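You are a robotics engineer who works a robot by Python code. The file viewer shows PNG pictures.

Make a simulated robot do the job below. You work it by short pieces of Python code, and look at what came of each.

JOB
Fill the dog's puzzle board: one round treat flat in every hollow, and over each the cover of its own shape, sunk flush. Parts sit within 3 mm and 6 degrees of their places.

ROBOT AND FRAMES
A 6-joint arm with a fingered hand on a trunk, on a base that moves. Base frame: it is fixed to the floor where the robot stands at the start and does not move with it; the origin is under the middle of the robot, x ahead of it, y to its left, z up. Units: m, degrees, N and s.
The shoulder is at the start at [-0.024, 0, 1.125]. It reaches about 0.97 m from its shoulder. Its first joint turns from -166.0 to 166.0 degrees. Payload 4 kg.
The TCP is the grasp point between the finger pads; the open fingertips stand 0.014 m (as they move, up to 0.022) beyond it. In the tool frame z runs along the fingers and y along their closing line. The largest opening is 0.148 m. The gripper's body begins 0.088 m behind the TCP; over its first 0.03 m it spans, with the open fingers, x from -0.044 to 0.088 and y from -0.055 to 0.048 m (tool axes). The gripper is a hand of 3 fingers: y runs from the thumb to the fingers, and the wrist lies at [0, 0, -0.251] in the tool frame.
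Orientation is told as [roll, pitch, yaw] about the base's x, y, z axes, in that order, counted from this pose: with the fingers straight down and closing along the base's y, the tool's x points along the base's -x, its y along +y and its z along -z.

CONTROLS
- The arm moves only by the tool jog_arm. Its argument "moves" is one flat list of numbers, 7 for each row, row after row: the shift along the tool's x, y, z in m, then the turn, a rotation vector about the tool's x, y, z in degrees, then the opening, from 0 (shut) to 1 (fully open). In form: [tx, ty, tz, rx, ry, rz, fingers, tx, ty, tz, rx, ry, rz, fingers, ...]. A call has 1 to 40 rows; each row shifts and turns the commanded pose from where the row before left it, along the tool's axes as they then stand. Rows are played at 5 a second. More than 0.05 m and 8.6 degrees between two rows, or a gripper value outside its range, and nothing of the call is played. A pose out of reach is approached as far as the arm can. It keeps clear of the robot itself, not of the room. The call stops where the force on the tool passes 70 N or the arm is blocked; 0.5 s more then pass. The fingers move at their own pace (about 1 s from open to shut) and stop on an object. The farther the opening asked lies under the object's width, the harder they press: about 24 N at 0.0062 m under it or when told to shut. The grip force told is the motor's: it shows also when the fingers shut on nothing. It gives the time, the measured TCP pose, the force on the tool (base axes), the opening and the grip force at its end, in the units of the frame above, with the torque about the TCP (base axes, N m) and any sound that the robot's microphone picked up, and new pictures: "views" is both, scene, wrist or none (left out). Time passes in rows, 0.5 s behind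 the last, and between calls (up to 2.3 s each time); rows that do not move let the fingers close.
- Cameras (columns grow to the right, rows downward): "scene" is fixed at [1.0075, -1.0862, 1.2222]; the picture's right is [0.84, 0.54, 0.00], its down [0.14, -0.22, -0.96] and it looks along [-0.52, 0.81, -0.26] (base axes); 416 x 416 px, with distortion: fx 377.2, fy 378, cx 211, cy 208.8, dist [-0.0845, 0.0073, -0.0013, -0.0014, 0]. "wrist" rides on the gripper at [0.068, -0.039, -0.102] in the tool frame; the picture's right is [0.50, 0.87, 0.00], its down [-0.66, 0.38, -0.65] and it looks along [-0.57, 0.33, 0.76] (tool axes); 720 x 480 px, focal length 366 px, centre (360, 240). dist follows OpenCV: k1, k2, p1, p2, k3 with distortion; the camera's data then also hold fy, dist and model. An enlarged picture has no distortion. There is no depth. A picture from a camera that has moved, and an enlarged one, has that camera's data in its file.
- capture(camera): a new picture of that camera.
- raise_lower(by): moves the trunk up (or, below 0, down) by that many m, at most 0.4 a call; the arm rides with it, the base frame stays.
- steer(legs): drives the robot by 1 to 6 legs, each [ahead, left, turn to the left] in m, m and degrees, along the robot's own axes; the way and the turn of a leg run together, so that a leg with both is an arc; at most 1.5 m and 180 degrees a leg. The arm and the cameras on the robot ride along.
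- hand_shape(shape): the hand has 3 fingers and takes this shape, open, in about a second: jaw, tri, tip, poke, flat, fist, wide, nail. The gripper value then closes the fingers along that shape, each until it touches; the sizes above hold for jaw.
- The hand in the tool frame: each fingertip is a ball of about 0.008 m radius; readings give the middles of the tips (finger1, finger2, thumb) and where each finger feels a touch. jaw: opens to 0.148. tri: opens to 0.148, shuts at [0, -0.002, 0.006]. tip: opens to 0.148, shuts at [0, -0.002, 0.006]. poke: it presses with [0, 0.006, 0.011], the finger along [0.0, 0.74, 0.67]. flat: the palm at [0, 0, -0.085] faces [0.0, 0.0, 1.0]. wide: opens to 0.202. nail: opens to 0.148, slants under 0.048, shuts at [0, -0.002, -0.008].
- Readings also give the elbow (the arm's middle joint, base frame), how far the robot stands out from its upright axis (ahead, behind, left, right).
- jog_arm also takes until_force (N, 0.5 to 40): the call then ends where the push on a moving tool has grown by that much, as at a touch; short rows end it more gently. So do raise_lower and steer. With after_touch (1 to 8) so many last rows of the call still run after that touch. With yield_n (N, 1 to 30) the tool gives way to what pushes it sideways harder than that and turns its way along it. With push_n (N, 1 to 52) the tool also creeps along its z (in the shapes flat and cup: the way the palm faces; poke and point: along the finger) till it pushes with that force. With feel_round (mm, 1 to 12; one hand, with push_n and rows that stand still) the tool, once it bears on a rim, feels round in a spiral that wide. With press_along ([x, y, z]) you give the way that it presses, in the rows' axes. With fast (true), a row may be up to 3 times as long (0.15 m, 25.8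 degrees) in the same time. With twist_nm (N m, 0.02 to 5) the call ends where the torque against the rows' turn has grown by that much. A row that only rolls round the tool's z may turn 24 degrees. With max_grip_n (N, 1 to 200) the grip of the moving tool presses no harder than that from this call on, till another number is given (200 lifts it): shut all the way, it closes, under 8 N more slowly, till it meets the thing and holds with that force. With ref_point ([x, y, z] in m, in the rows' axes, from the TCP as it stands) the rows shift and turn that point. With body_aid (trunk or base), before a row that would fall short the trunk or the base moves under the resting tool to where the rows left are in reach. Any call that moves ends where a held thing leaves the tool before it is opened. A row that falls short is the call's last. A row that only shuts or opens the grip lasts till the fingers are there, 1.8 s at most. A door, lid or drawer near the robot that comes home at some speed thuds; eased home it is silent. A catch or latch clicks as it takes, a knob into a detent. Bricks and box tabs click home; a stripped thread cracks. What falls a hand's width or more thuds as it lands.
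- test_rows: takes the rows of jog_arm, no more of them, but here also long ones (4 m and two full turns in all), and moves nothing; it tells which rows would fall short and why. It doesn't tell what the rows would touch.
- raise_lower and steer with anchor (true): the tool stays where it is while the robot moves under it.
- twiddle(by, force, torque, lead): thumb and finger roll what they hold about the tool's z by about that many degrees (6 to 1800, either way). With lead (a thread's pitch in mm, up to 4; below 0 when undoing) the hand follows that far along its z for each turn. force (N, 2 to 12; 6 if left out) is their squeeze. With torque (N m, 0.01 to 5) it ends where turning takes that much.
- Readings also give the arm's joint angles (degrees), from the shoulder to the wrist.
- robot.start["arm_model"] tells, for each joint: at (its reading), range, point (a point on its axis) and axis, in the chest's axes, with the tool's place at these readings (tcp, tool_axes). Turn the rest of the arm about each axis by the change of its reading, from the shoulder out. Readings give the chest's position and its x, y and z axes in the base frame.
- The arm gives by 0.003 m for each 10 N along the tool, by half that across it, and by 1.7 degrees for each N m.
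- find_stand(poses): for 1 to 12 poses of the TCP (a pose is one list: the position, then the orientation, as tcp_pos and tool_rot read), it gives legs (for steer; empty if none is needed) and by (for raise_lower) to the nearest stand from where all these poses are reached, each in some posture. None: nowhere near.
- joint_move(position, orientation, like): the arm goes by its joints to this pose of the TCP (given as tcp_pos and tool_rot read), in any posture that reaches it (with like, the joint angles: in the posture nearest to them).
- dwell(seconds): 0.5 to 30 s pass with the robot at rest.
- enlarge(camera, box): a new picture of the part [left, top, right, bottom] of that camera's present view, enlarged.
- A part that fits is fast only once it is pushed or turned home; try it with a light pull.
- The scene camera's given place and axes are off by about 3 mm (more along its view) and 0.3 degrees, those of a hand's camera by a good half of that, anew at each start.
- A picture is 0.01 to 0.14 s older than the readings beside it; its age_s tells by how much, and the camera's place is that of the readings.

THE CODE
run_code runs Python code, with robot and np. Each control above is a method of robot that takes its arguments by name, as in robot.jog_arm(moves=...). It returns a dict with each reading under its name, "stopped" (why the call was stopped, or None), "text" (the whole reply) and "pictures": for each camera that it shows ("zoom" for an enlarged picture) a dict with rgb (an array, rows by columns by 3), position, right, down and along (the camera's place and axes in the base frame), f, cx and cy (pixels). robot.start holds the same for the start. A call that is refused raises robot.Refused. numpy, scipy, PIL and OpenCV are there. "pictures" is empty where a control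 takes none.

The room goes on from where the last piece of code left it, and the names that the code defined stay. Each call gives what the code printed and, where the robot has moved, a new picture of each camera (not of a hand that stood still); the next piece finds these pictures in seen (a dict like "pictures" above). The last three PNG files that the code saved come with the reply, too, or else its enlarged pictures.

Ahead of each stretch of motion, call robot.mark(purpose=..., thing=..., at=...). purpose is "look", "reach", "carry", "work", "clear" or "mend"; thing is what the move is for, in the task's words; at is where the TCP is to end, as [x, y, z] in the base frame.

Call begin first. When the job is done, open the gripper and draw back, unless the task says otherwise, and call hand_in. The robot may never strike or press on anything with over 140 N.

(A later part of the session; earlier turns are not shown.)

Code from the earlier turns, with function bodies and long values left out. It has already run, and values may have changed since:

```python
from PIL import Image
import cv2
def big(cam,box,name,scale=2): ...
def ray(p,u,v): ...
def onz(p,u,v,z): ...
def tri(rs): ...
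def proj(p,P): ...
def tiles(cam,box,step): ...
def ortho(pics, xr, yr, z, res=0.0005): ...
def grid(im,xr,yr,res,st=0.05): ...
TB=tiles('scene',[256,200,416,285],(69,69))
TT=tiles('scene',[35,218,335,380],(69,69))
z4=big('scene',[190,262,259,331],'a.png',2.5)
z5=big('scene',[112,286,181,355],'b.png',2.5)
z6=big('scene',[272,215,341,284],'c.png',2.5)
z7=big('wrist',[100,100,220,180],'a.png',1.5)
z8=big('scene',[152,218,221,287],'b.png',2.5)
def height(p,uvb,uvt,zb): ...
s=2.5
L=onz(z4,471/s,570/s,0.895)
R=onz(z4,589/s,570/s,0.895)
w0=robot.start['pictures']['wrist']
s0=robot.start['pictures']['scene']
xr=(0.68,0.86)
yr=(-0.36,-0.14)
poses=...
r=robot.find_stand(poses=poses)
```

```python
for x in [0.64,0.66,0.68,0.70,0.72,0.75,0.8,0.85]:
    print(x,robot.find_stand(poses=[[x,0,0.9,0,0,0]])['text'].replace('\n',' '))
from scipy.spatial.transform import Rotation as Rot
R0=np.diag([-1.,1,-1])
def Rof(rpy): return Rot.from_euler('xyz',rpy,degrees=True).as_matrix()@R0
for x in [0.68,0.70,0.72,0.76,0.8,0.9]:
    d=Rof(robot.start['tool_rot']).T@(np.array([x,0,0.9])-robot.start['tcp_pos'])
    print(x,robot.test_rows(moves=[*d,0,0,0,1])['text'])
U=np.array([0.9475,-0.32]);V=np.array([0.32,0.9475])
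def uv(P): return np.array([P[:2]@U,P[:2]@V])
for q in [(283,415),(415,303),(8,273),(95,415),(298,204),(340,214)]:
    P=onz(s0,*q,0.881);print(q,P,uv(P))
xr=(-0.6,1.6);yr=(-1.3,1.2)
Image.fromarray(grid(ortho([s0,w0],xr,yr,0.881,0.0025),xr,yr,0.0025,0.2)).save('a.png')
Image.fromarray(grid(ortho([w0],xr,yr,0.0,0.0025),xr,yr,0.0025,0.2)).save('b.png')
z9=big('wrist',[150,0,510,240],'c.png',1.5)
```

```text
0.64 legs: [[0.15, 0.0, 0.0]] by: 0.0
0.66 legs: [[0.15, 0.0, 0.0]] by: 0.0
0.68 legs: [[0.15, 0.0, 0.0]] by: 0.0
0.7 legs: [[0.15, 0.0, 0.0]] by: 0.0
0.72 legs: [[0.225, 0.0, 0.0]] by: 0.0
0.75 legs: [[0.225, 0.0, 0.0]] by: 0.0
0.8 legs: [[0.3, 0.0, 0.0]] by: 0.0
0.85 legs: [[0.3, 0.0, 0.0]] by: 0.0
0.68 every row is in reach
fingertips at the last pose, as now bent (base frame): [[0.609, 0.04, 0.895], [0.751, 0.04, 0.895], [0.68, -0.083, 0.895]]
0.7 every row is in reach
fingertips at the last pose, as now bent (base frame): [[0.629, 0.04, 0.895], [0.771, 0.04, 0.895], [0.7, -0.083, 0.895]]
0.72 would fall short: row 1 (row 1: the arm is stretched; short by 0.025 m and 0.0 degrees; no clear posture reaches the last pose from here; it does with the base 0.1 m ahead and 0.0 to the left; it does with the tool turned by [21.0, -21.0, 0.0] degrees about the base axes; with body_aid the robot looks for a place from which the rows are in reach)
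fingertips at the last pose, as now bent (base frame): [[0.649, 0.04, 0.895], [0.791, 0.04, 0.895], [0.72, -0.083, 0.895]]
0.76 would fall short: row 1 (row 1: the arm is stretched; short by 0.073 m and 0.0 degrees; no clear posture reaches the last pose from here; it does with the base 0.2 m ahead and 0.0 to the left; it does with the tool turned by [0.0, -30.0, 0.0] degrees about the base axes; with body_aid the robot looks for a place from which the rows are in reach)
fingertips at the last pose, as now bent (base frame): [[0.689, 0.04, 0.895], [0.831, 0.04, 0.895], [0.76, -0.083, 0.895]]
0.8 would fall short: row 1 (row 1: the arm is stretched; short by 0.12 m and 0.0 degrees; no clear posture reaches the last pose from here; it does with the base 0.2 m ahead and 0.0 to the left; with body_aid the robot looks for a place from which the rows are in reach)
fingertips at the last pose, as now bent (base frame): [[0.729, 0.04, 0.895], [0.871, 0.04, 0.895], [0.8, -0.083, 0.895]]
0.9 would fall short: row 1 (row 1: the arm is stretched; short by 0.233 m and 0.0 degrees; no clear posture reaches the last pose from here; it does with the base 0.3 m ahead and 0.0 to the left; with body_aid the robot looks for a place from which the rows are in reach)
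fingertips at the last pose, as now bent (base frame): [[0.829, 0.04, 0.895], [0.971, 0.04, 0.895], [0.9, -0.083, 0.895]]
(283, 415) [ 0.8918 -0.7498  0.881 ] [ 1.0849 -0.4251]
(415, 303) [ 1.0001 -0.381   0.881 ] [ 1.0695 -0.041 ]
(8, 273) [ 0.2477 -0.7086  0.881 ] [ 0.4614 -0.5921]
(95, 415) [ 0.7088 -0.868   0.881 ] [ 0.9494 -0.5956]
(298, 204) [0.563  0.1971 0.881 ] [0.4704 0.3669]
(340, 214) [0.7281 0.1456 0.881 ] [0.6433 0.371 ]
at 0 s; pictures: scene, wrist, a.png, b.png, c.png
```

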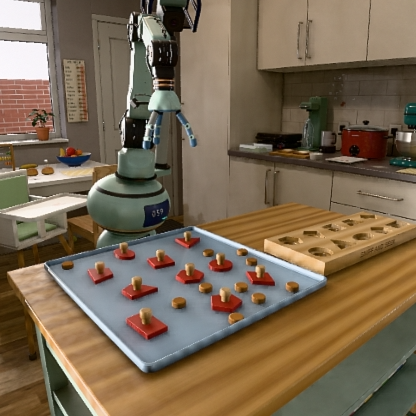

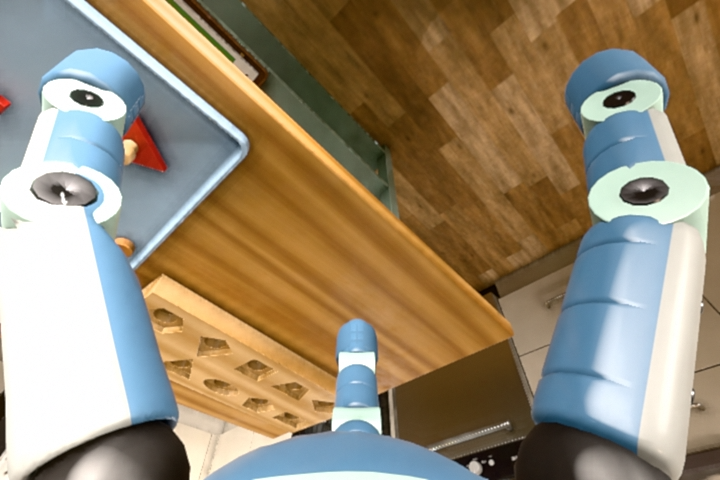

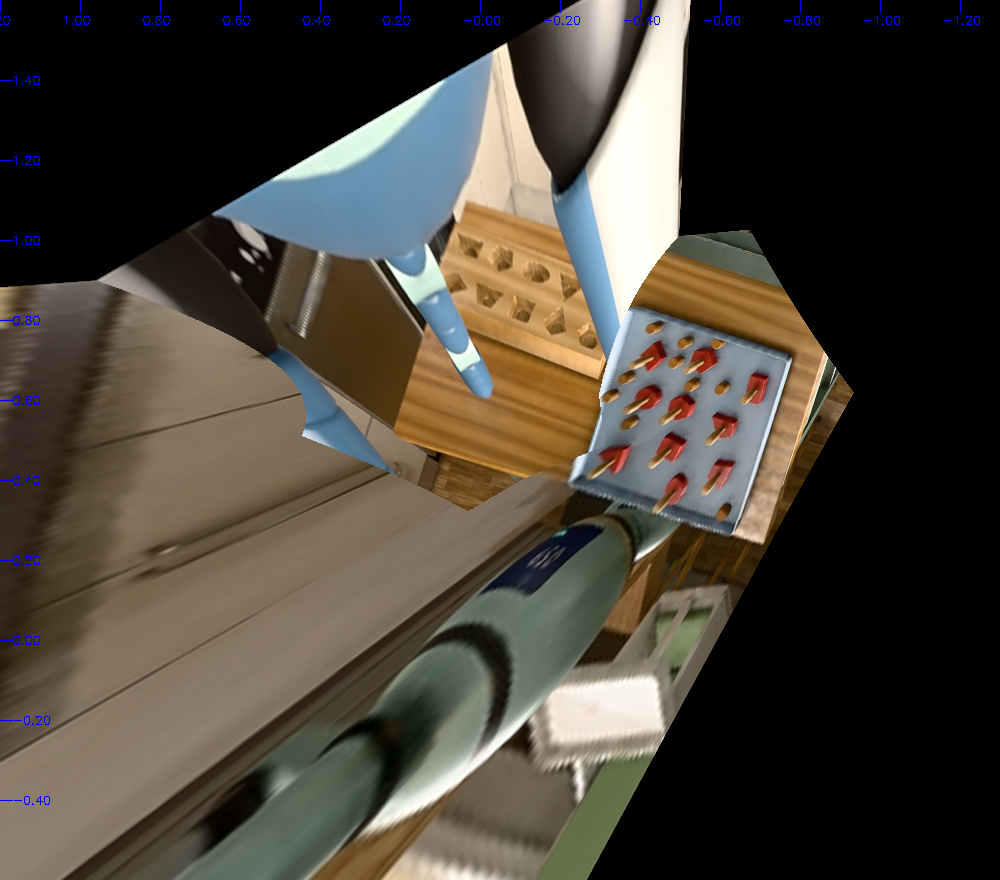

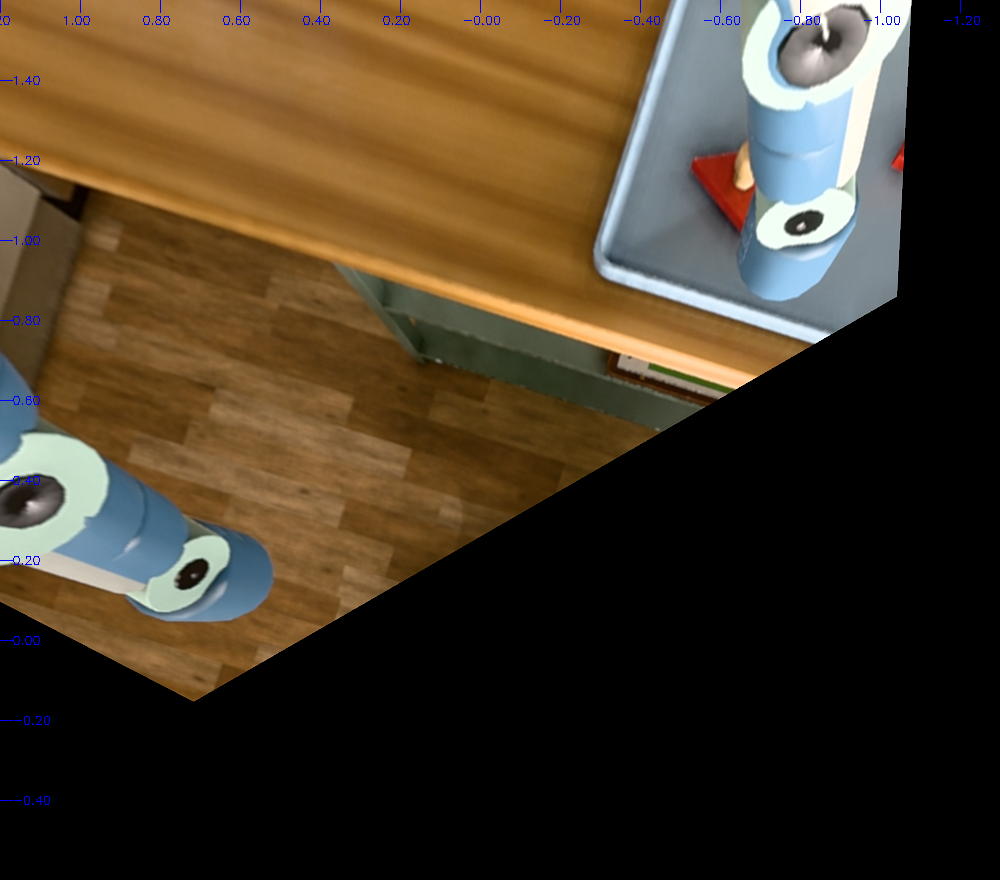

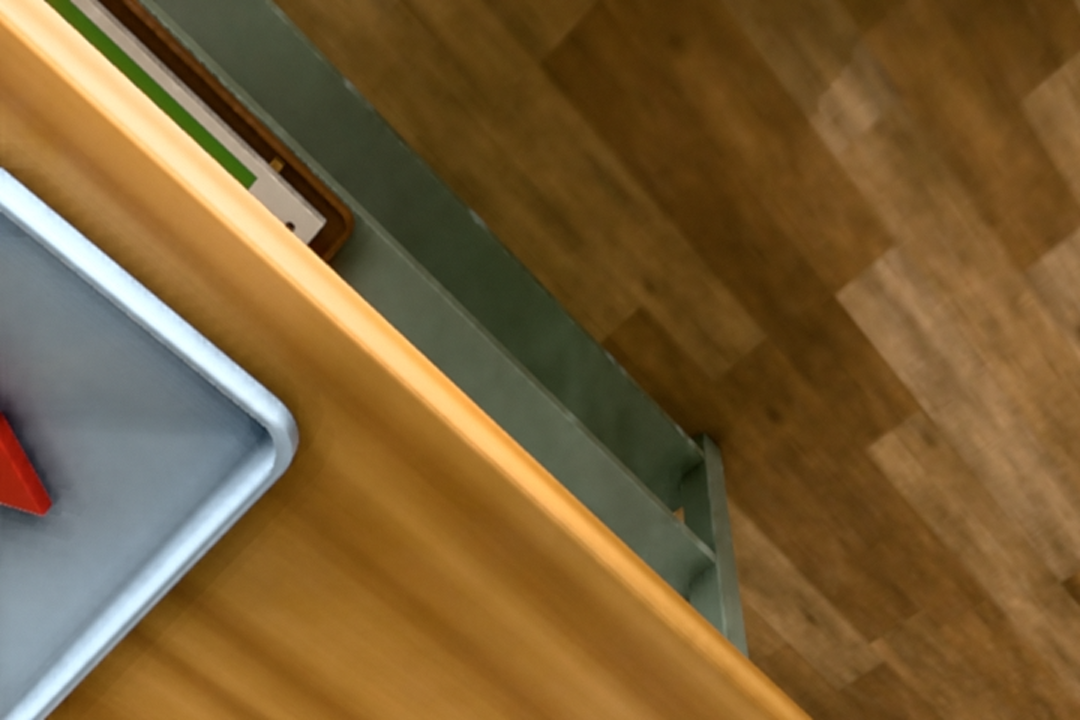

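```python
zb=big('scene',[70,140,200,270],'a.png',2.5)
zl=big('scene',[0,256,160,416],'b.png',2.5)
cp=np.array(robot.start['chest position']);ca=np.array(robot.start['chest axes'])
im=cv2.resize(zb['rgb'],None,fx=2.5,fy=2.5,interpolation=cv2.INTER_CUBIC)
for h in np.arange(-0.45,0,0.05):
    P=cp+ca[0]*0.03+ca[2]*h
    q=proj(zb,P)*2.5; cv2.circle(im,tuple(q.astype(int)),4,(255,0,0),-1);cv2.putText(im,'%.3f %.3f'%(P[0],P[2]),tuple(q.astype(int)),0,0.6,(255,0,0),2)
P=cp+ca[0]*0.03+ca[2]*-0.27
for a in np.arange(0,360,5):
    q=proj(zb,P+0.16*(ca[0]*np.cos(np.radians(a))+ca[1]*np.sin(np.radians(a))))*2.5;cv2.circle(im,tuple(q.astype(int)),2,(255,255,0),-1)
Image.fromarray(im).save('a.png')
for q in [(706,437),(710,445)]: P=onz(z9,q[0]/1.5,q[1]/1.5,0);print(P,uv(P))
for q in [(0,0),(45,0),(740,690),(785,690)]: P=onz(z9,q[0]/1.5,q[1]/1.5,0.881);print(P,uv(P))
```

```text
[0.6919 0.1389 0.    ] [0.6112 0.353 ]
[0.6983 0.1487 0.    ] [0.6141 0.3644]
[ 0.3337 -0.3637  0.881 ] [ 0.4326 -0.2378]
[ 0.3278 -0.3534  0.881 ] [ 0.4237 -0.23  ]
[ 0.4319 -0.0648  0.881 ] [0.43   0.0768]
[ 0.4229 -0.0491  0.881 ] [0.4164 0.0887]
at 0 s; pictures: b.png, a.png
```

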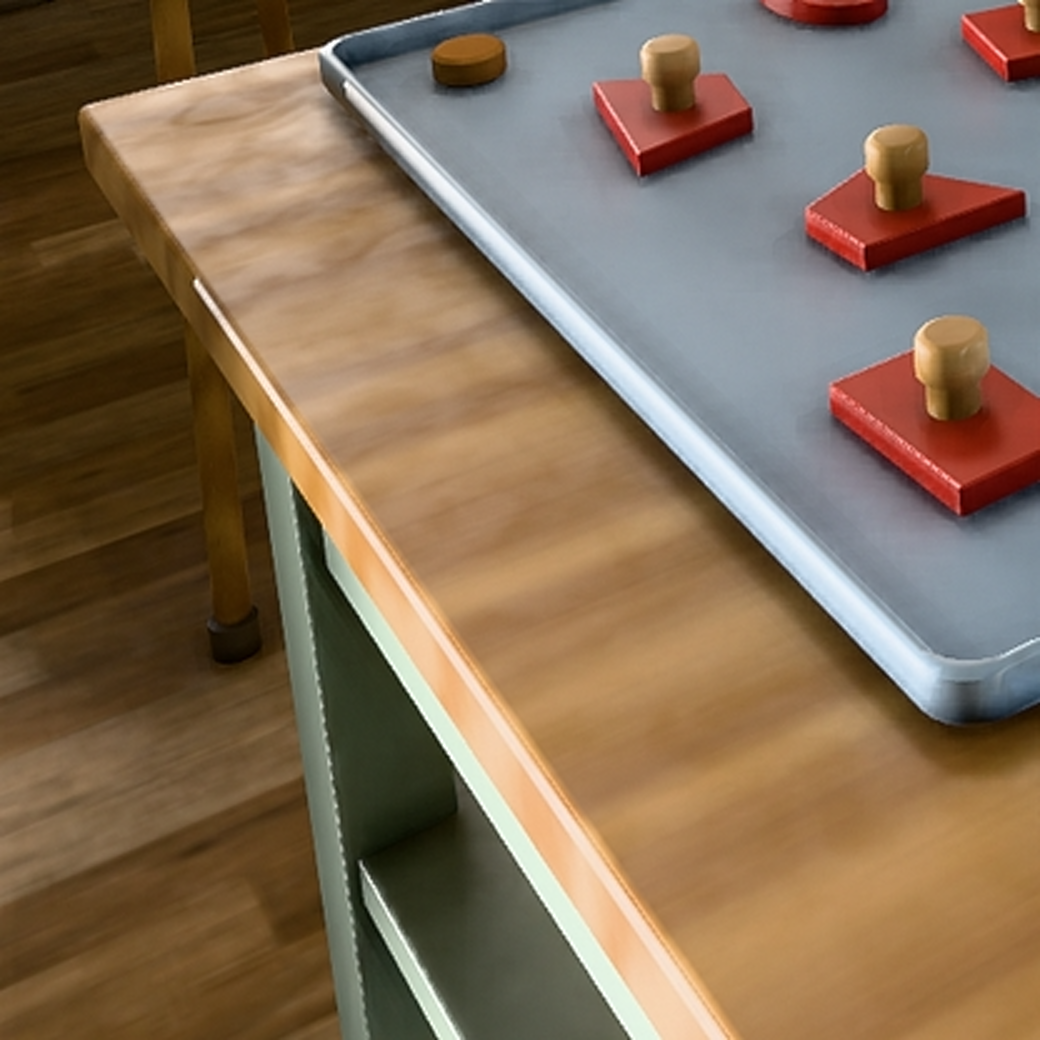

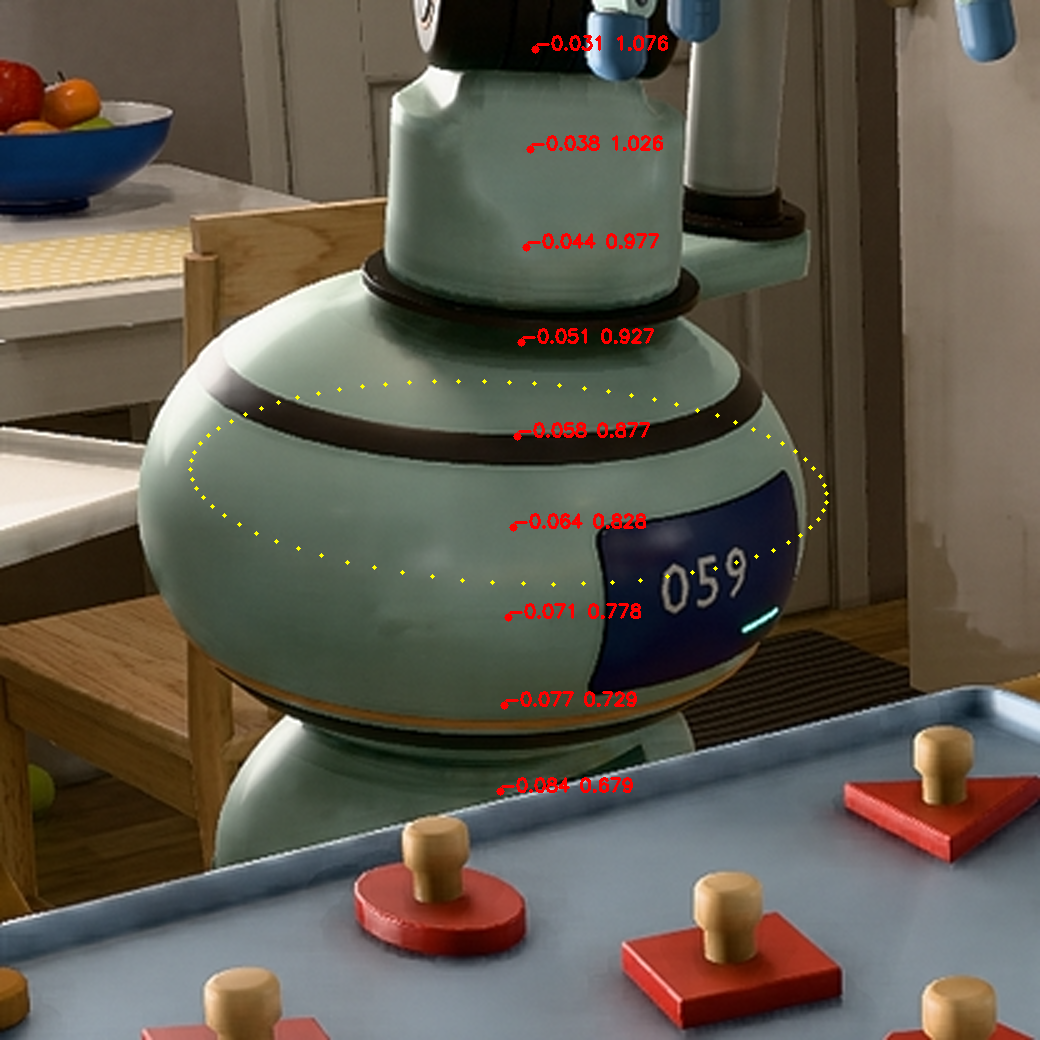

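```python
xr=(0.58,0.83);yr=(-0.76,-0.31)
Image.fromarray(grid(ortho(TT,xr,yr,0.8925,0.0003),xr,yr,0.0003,0.05)).save('a.png')
xr=(0.31,0.61);yr=(-0.70,-0.28)
Image.fromarray(grid(ortho(TT,xr,yr,0.8925,0.0003),xr,yr,0.0003,0.05)).save('b.png')
```

```text
at 0 s; pictures: a.png, b.png
```

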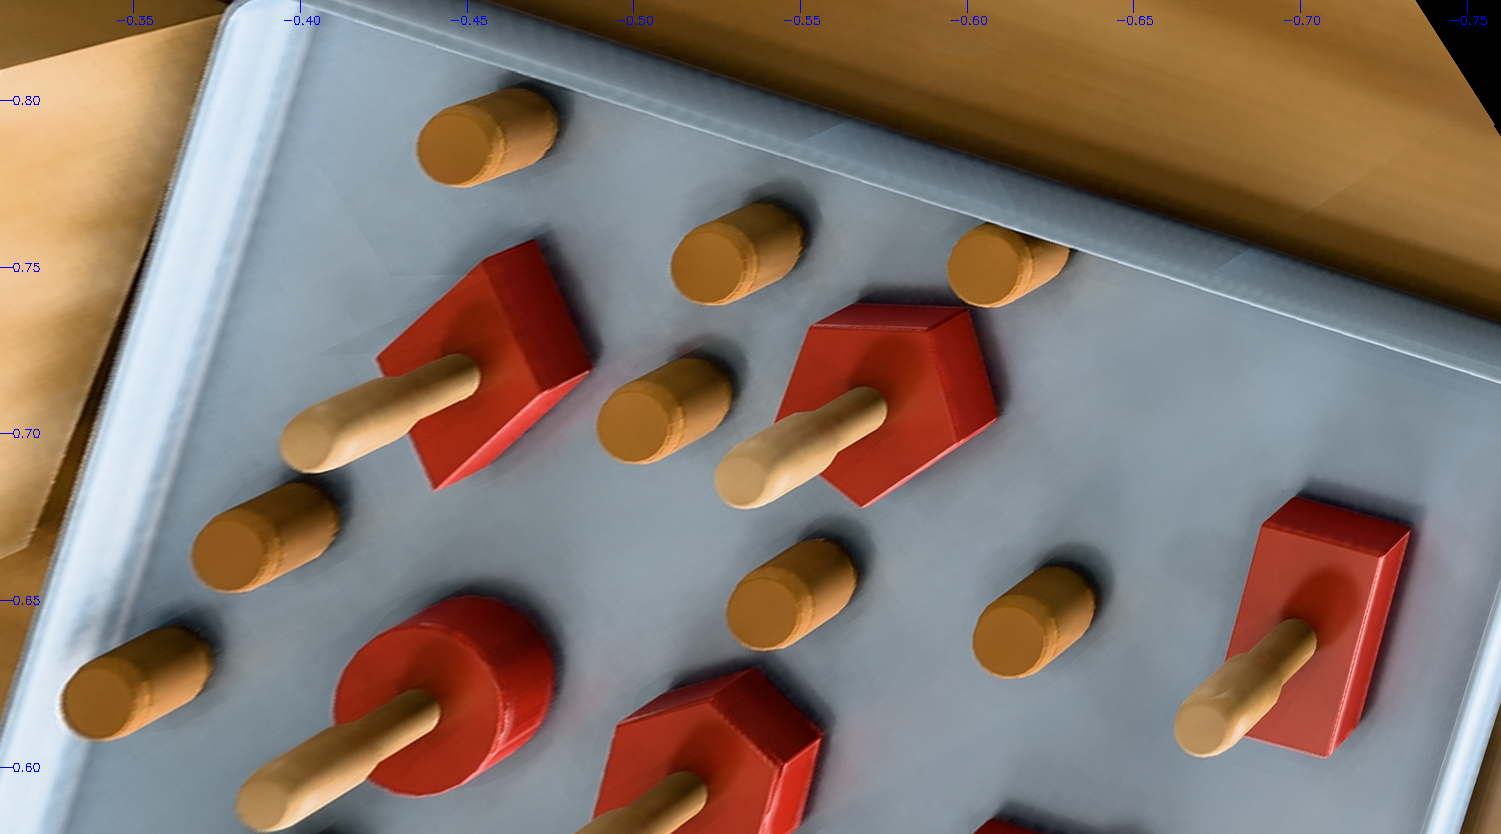

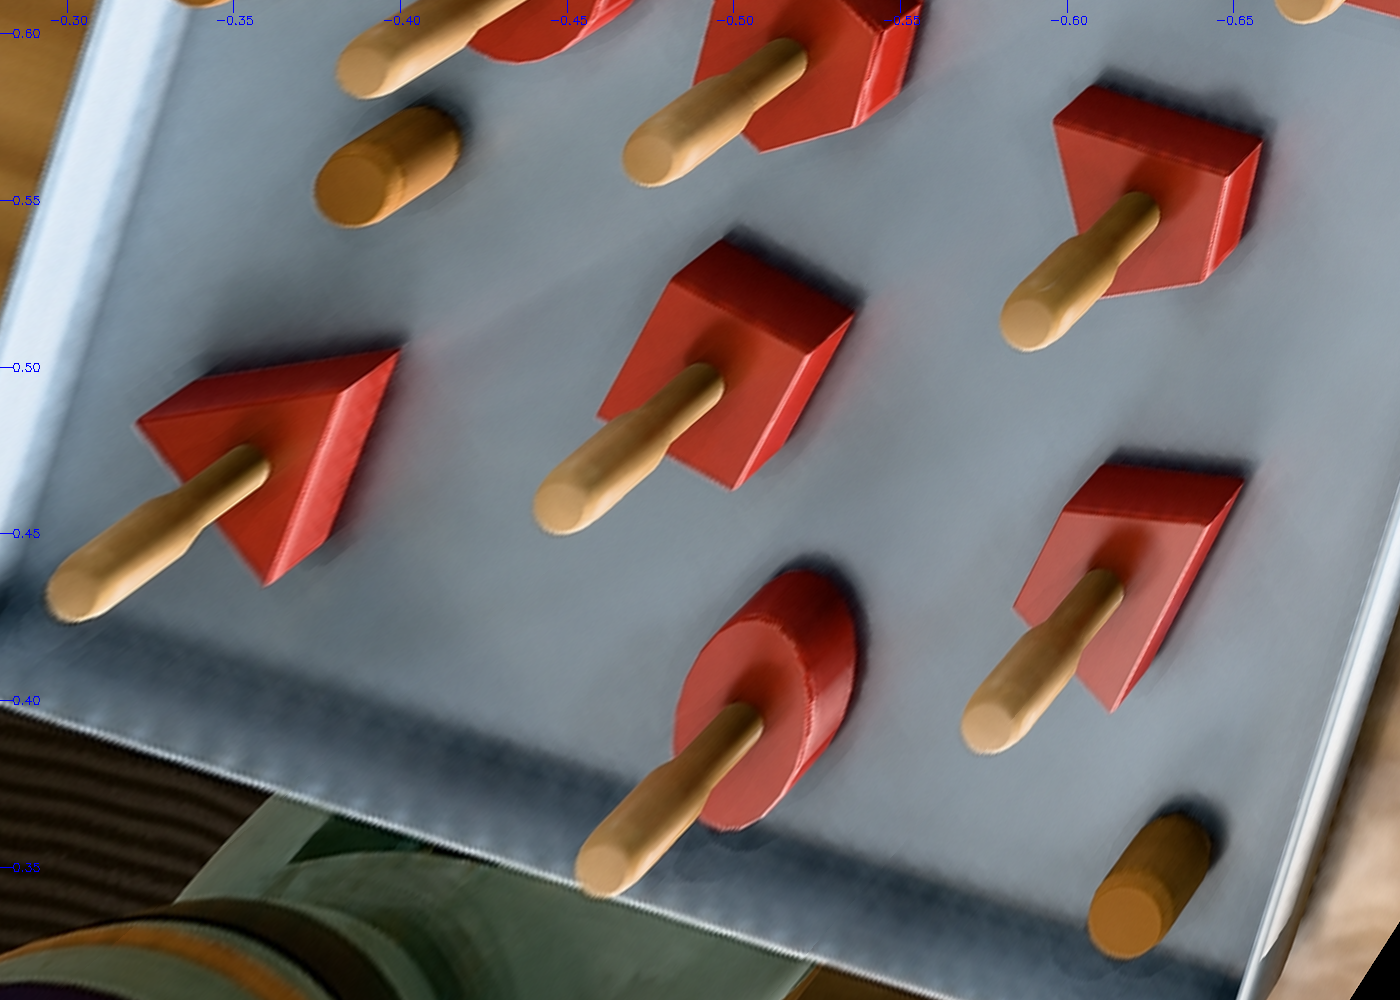

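```python
fa=lambda c,r:np.array([0.83-r*0.0003,-0.31-c*0.0003])
fb=lambda c,r:np.array([0.61-r*0.0003,-0.28-c*0.0003])
fh=lambda c,r:np.array([1.0-r*0.0005,0.14-c*0.0005])
treats={i:fa(*q) for i,q in enumerate([(459,146),(713,263),(989,266),(639,423),(233,551),(768,609),(1013,637),(103,700)])}
treats[8]=fb(356,187);treats[9]=fb(1128,918)
cov={'rhombus':[fa(*q) for q in [(483,261),(376,358),(436,491),(542,393)]],
'pentagon':[fa(*q) for q in [(810,326),(769,436),(863,508),(960,443),(928,330)]],
'rect':[fa(*q) for q in [(1262,524),(1208,724),(1328,758),(1381,557)]],
'hexagon':[fa(617,723),fb(690,88),fb(758,153),fb(855,127),fa(782,764),fa(712,697)],
'kite':[fb(*q) for q in [(1053,121),(1090,298),(1204,282),(1227,177)]],
'square':[fb(*q) for q in [(671,279),(597,416),(733,491),(808,354)]],
'triangle':[fb(*q) for q in [(136,423),(265,587),(341,393)]],
'trapezoid':[fb(*q) for q in [(1062,512),(1013,608),(1113,713),(1206,525)]]}
hol={'rect':[fh(*q) for q in [(206,102),(181,177),(303,224),(332,152)]],
'pentagon':[fh(*q) for q in [(396,164),(347,221),(387,285),(464,264),(466,191)]],
'triangle':[fh(*q) for q in [(675,287),(697,422),(804,338)]],
'rhombus':[fh(*q) for q in [(211,281),(120,302),(173,383),(262,359)]],
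'trapezoid':[fh(*q) for q in [(294,330),(295,424),(363,449),(427,380)]],
'square':[fh(*q) for q in [(475,390),(438,484),(531,520),(569,427)]],
'kite':[fh(*q) for q in [(692,440),(597,515),(638,574),(707,553)]],
'hexagon':[fh(*q) for q in [(808,518),(759,556),(767,615),(826,639),(874,601),(867,542)]]}
for k in cov:
    c=np.array(cov[k]);h=np.array(hol[k])
    print(k,c.mean(0),1000*np.linalg.norm(c-np.roll(c,-1,0),axis=1),'|',h.mean(0),1000*np.linalg.norm(h-np.roll(h,-1,0),axis=1))
pts=list(treats.values())+[np.mean(v,0) for v in cov.values()]+[np.mean(v,0) for v in hol.values()]
pts=np.array(pts)
for v in [-0.1,-0.08,-0.07,-0.06,-0.05]:
    B=0.295*U+v*V;S=B-0.024*U
    d=np.linalg.norm(pts-S,axis=1);print(v,B,np.sort(d)[-5:],d.min())
```

```text
rhombus [ 0.7173 -0.4478] [43.3269 43.7723 43.3082 43.3757] | [0.8344 0.0443] [46.6958 48.3994 46.0896 46.5967]
pentagon [ 0.7074 -0.5698] [35.2178 35.5218 35.0294 35.2331 35.4203] | [ 0.8875 -0.066 ] [37.5832 37.7359 39.9061 36.5137 37.5133]
rect [ 0.6378 -0.6984] [62.1485 37.4171 62.361  37.0473] | [0.9181 0.0123] [39.5285 65.3701 38.8104 67.7791]
hexagon [ 0.5924 -0.5157] [30.5918 28.2207 30.1272 30.0137 29.0691 29.5481] | [ 0.7107 -0.2684] [31.004  29.77   31.8473 30.6105 29.7069 31.8473]
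kite [ 0.5441 -0.623 ] [54.2478 34.5352 32.2469 54.8368] | [ 0.7398 -0.1892] [60.5186 35.9235 36.0624 56.9956]
square [ 0.4945 -0.4907] [46.7124 46.5928 46.8557 46.8557] | [ 0.7724 -0.1116] [50.5099 49.8623 50.232  50.5099]
triangle [ 0.4697 -0.3542] [62.5966 62.5066 62.155 ] | [ 0.8255 -0.2227] [68.3904 68.0165 69.3578]
trapezoid [ 0.4332 -0.6096] [32.3347 43.5    62.9235 43.3757] | [ 0.8021 -0.0324] [47.0027 36.225  47.0558 71.044 ]
-0.1 [ 0.2475 -0.1891] [0.65   0.6617 0.6727 0.6759 0.7199] 0.29970841355599287
-0.08 [ 0.2539 -0.1702] [0.6377 0.6634 0.6727 0.6831 0.7088] 0.30600096512306957
-0.07 [ 0.2571 -0.1607] [0.636  0.6589 0.6784 0.6869 0.7034] 0.3095841828667124
-0.06 [ 0.2603 -0.1512] [0.639  0.6545 0.6841 0.6909 0.6982] 0.31344564625505655
-0.05 [ 0.2635 -0.1418] [0.6422 0.6503 0.69   0.693  0.6949] 0.3175752057092147
at 0 s; pictures: none, as the robot has not moved
```

```python
def rot2(a): a=np.radians(a);return np.array([[np.cos(a),-np.sin(a)],[np.sin(a),np.cos(a)]])
th=-19.0;B=np.array([0.2615,-0.142])
leg=rot2(-th/2)@B/np.sinc(th/2/180)
endtcp=B+rot2(th)@np.array([0.28,-0.202])
robot.mark(purpose='reach',thing='treats on the tray',at=[*endtcp,1.12])
r=robot.steer(legs=[[leg[0],leg[1],th]])
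print(leg,r['text'])
```

```text
[ 0.2826 -0.0973] t: 2.4
tcp_pos: [0.4535, -0.4289, 1.1226]
tool_rot: [0.0, 0.0, -19.3]
wrist_force: [0.4, 0.0, -0.1]
wrist_torque: [-0.01, 0.01, 0.03]
opening: 0.1481
finger_force: 0.1
shape: jaw
fingertips: [[0.0714, 0.0405, 0.0062], [-0.0699, 0.0412, 0.0062], [0.0003, -0.0818, 0.0063]]
joint angles: [37.1, -5.6, 0.0, 117.2, 5.2, 62.4, -129.2]
elbow: [0.2803, -0.1533, 1.4956]
trunk travel left (down, up): [-0.275, 0.042]
robot x, y, heading: [0.2583, -0.1454, -19.3]
stands out: [0.363, 0.278, 0.364, 0.294]
chest position: [0.2052, -0.1254, 1.129]
chest axes: [[0.935, -0.329, -0.1326], [0.3319, 0.9433, 0.0001], [0.125, -0.0441, 0.9912]]
at 2 s; pictures: scene, wrist
```

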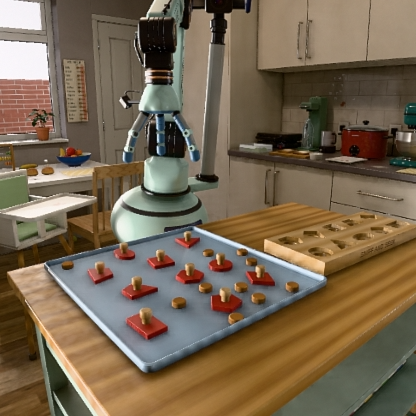

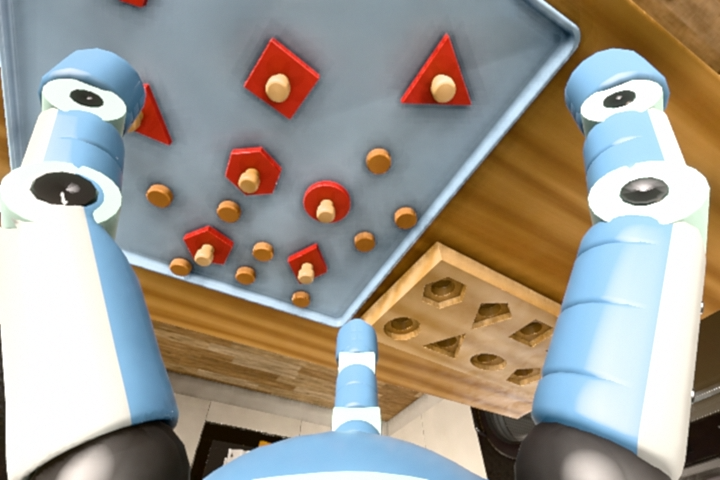

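```python
def wtiles(box=(0,0,720,480),step=(240,160)):
    return tiles('wrist',box,step)
W1=wtiles((100,0,580,420),(180,120))
r1=r
print(len(W1),{k:v for k,v in W1[0].items() if k!='rgb'})
def drawpoly(im,P,xr,yr,res,col=(0,255,0),closed=True):
    q=np.stack([(yr[1]-P[:,1])/res,(xr[1]-P[:,0])/res],1)
    cv2.polylines(im,[(q*16).astype(np.int32)],closed,col,1,cv2.LINE_AA,4)
def circ(c,r,n=36,r2=None,a=0):
    t=np.linspace(0,2*np.pi,n,endpoint=False);return np.array(c[:2])+np.stack([r*np.cos(t),(r2 or r)*np.sin(t)],1)@rot2(a).T
xr=(0.40,0.83);yr=(-0.68,-0.28);res=0.0004
im=ortho(W1,xr,yr,0.8925,res)
for k in cov: drawpoly(im,np.array(cov[k]),xr,yr,res)
for k in treats: drawpoly(im,circ(treats[k],0.0125),xr,yr,res)
Image.fromarray(grid(im,xr,yr,res)).save('a.png')
xr=(0.63,0.95);yr=(-0.38,0.0);res=0.0004
im=ortho(W1,xr,yr,0.9124,res)
for k in hol: drawpoly(im,np.array(hol[k]),xr,yr,res)
Image.fromarray(grid(im,xr,yr,res)).save('b.png')
```

```text
12 {'position': array([ 0.3758, -0.4425,  1.2242]), 'right': array([-0.1834,  0.983 , -0.0006]), 'down': array([0.7433, 0.1391, 0.6543]), 'along': array([ 0.6432,  0.1196, -0.7563]), 'f': 1464.4, 'cx': 1040.0, 'cy': 960.0, 'age_s': 0.026}
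at 2 s; pictures: a.png, b.png
```

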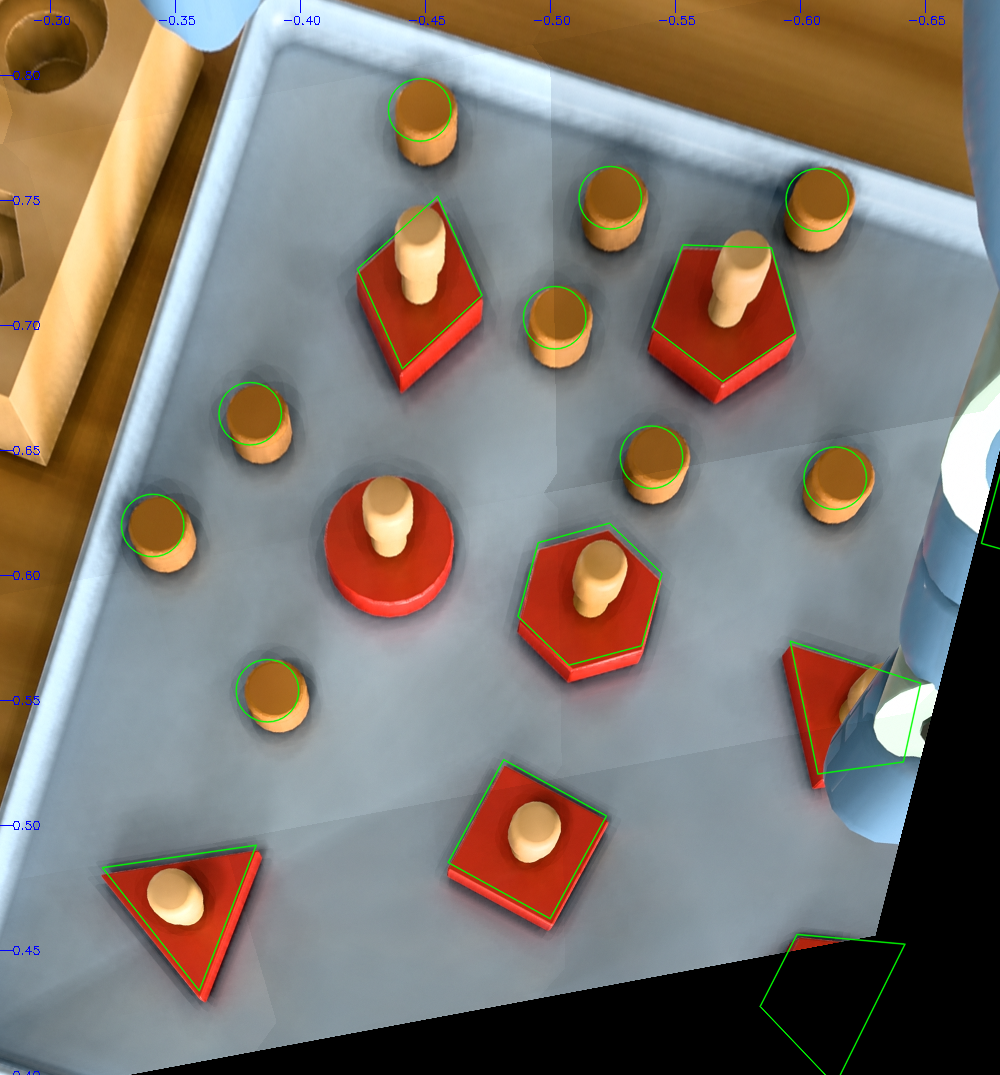

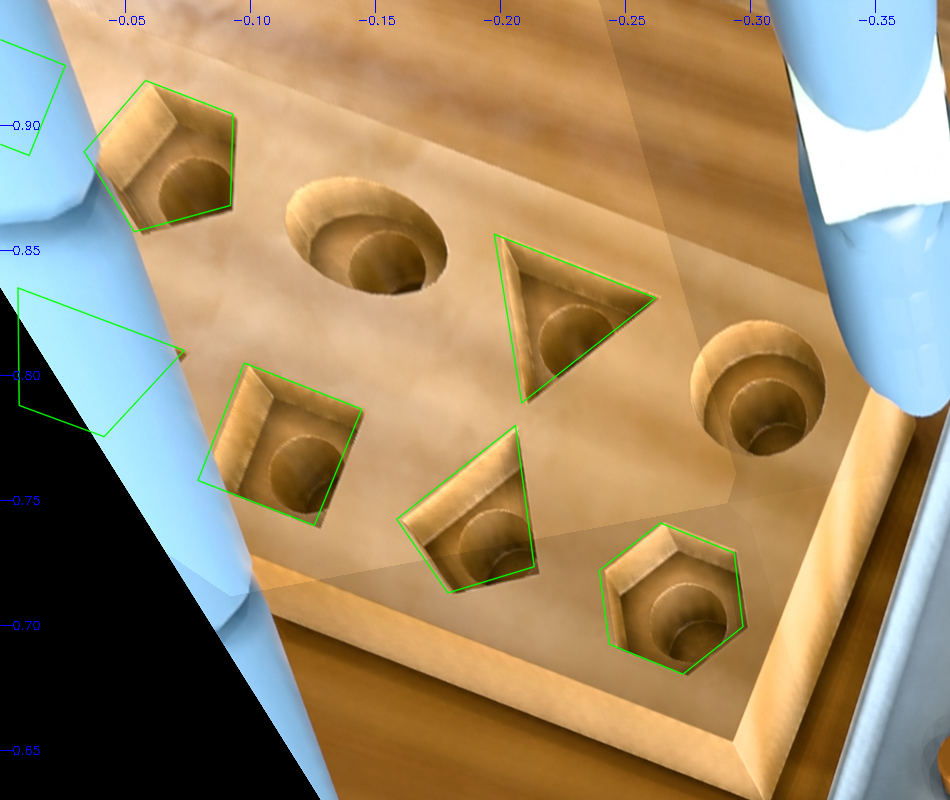

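```python
def Rz(a): return Rot.from_euler('z',a,degrees=True).as_matrix()
class St: pass
S=St(); S.p=np.array([0.4535,-0.4285,1.1218]); S.yaw=-19.3; S.g=0.148; S.log=[]
def chaikin(P,n=4):
    P=np.array(P,float)
    for _ in range(n):
        Q=[P[0]]
        for a,b in zip(P[:-1],P[1:]): Q+= [0.75*a+0.25*b,0.25*a+0.75*b]
        Q.append(P[-1]);P=np.array(Q)
    return P
def timed(D,v0=0.25,v1=0.15,acc=0.3,vmax=1.0):
    # D: dense rows [x,y,z,yaw,g]; returns one sample per row
    e=np.maximum(np.linalg.norm(np.diff(D[:,:3],axis=0),axis=1)/0.047,np.abs(np.diff(D[:,3]))/8.2)+1e-9
    s=np.r_[0,np.cumsum(e)];L=s[-1]
    ss=np.linspace(0,L,2000)
    v=np.minimum(vmax,np.minimum(np.sqrt((v0*0.5)**2+2*acc*ss),np.sqrt((v1*0.5)**2+2*acc*(L-ss))))
    t=np.r_[0,np.cumsum(np.diff(ss)/(0.5*(v[1:]+v[:-1])))]
    n=max(1,int(np.ceil(t[-1])))
    sk=np.interp(np.linspace(0,t[-1],n+1)[1:],t,ss)
    return np.stack([np.interp(sk,s,D[:,j]) for j in range(5)],1)
def sm(x): x=np.clip(x,0,1);return x*x*(3-2*x)
def arc(a,b,ya,yb,ga,gb,ztop,up=0.02,down=0.008,**kw):
    # rise straight by 'up', sweep over at ztop, come down straight by 'down'
    a=np.array(a,float);b=np.array(b,float);d=b[:2]-a[:2];L=np.linalg.norm(d);e=d/max(L,1e-9);k=min(0.07,L*0.35)
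    A1=a+[0,0,up];B1=b+[0,0,down]
    za=max(ztop,A1[2]);zb=max(ztop,B1[2])
    t=np.linspace(0,1,60)[:,None]
    def bez(p0,p1,p2): return (1-t)**2*p0+2*t*(1-t)*p1+t**2*p2
    A2=np.r_[a[:2]+e*k,za];B2=np.r_[b[:2]-e*k,zb]
    P=np.vstack([a+(A1-a)*t,bez(A1,np.r_[a[:2],za],A2),A2+(B2-A2)*t,bez(B2,np.r_[b[:2],zb],B1),B1+(b-B1)*t])
    h=np.clip(((P[:,:2]-a[:2])@e)/max(L,1e-9),0,1)
    D=np.c_[P,ya+(yb-ya)*h,ga+(gb-ga)*sm(h*1.5)]
    return timed(D,**kw)
def line(a,b,ya,yb,ga,gb,**kw):
    t=np.linspace(0,1,200)[:,None]
    return timed(np.r_[a,ya,ga]*(1-t)+np.r_[b,yb,gb]*t,**kw)
def torows(W):
    p=S.p.copy();y=S.yaw;rows=[]
    for w in W:
        R=Rz(y)@R0
        rows+=[*(R.T@(np.array(w[:3])-p)),0,0,-(w[3]-y),float(np.clip(w[4]/0.148,0,1))]
        p=np.array(w[:3]);y=w[3]
    return [float(x) for x in rows]
def go(W,show=True,**kw):
    W=np.array(W,float)
    r=robot.jog_arm(moves=torows(W),**kw)
    S.p=W[-1,:3].copy();S.yaw=W[-1,3];S.g=W[-1,4];S.r=r
    S.log.append((S.p.copy(),S.yaw,r))
    if show: print('t',r['t'],'n',len(W),'stop',r['stopped'],'| cmd',S.p,round(S.yaw,1),'| read-cmd mm',np.round(1000*(np.array(r['tcp_pos'])-S.p),1),r['tool_rot'],'F',r['wrist_force'],'open',r['opening'],'grip',r['finger_force'],{k:r[k] for k in r if 'touch' in k or 'sound' in k or 'heard' in k})
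    return r
T8=np.array([0.5525,-0.3895])
tgt=np.r_[T8,0.935]
t=np.linspace(0,1,200)[:,None]
P=(1-t)**2*S.p+2*t*(1-t)*np.r_[T8,1.02]+t**2*tgt
W=timed(np.c_[P,S.yaw+0*t,0.148+(0.040-0.148)*sm(t*1.3)])
print(W)
print(robot.test_rows(moves=torows(W))['text'])
robot.mark(purpose='reach',thing='treat',at=[*T8,0.898])
r=go(W);print(r['text'])
```

```text
[[  0.4611  -0.4255   1.1138 -19.3      0.1472]
 [  0.4764  -0.4195   1.097  -19.3      0.1406]
 [  0.4982  -0.4109   1.0702 -19.3      0.1195]
 [  0.5217  -0.4016   1.0351 -19.3      0.082 ]
 [  0.5401  -0.3944   0.9972 -19.3      0.0474]
 [  0.5494  -0.3907   0.9654 -19.3      0.04  ]
 [  0.5522  -0.3896   0.9443 -19.3      0.04  ]
 [  0.5525  -0.3895   0.935  -19.3      0.04  ]]
every row is in reach
fingertips at the last pose, as now bent (base frame): [[0.498, -0.327, 0.929], [0.632, -0.374, 0.929], [0.525, -0.467, 0.929]]
t 4.4 n 8 stop None | cmd [ 0.5525 -0.3895  0.935 ] -19.3 | read-cmd mm [ 0.7  0.3 -2.7] [0.0, 0.0, -19.3] F [-0.6, -0.6, -0.5] open 0.0495 grip 3.6 {}
t: 4.4
tcp_pos: [0.5532, -0.3892, 0.9323]
tool_rot: [0.0, 0.0, -19.3]
wrist_force: [-0.6, -0.6, -0.5]
wrist_torque: [0.0, 0.0, -0.02]
opening: 0.0495
finger_force: 3.6
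shape: jaw
fingertips: [[0.026, 0.015, 0.0066], [-0.0263, 0.0149, 0.0065], [-0.0006, -0.0361, 0.0067]]
joint angles: [19.6, 16.8, 0.0, 122.9, 4.6, 33.2, -113.3]
elbow: [0.3864, -0.2431, 1.4504]
joints allow a turn about the tool's z of: [280.0, -60.0]
trunk travel left (down, up): [-0.275, 0.042]
robot x, y, heading: [0.2586, -0.1457, -19.3]
stands out: [0.425, 0.278, 0.364, 0.26]
chest position: [0.2051, -0.1254, 1.1289]
chest axes: [[0.935, -0.3292, -0.1322], [0.3321, 0.9433, 0.0], [0.1247, -0.0439, 0.9912]]
at 4 s; pictures: scene, wrist
```

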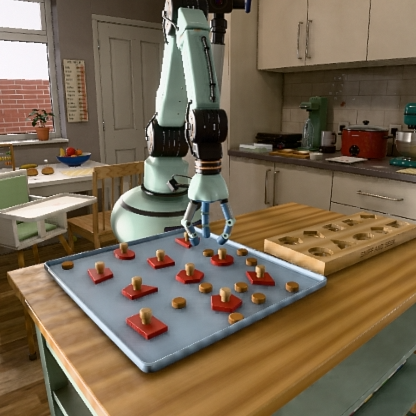

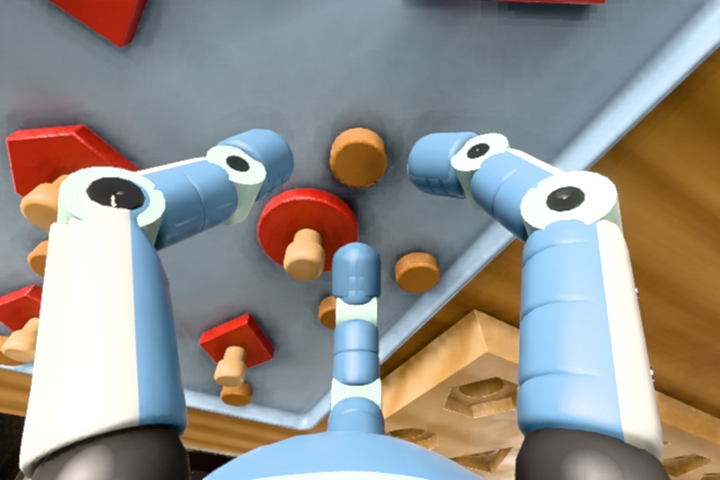

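```python
c=robot.capture(camera='wrist');print(c['text']);print(c.keys())
print({k:v for k,v in c['pictures']['wrist'].items() if k!='rgb'})
zf=big('scene',[165,185,250,270],'a.png',2.5)
zw=big('wrist',[200,90,520,303],'b.png',1.5)
print(robot.test_rows(moves=[0,0,0,0,0,0,0.04/0.148])['text'])
```

```text
taken
dict_keys(['stopped', 'text', 'taken', 'pictures'])
{'position': array([ 0.476 , -0.4035,  1.0359]), 'right': array([-0.1838,  0.9829,  0.0004]), 'down': array([0.7447, 0.139 , 0.6528]), 'along': array([ 0.6416,  0.1204, -0.7576]), 'f': 366.1, 'cx': 360.0, 'cy': 240.0, 'age_s': 0.017}
every row is in reach
fingertips at the last pose, as now bent (base frame): [[0.533, -0.367, 0.929], [0.58, -0.384, 0.929], [0.541, -0.42, 0.929]]
at 4 s; pictures: scene, wrist, a.png, b.png
```

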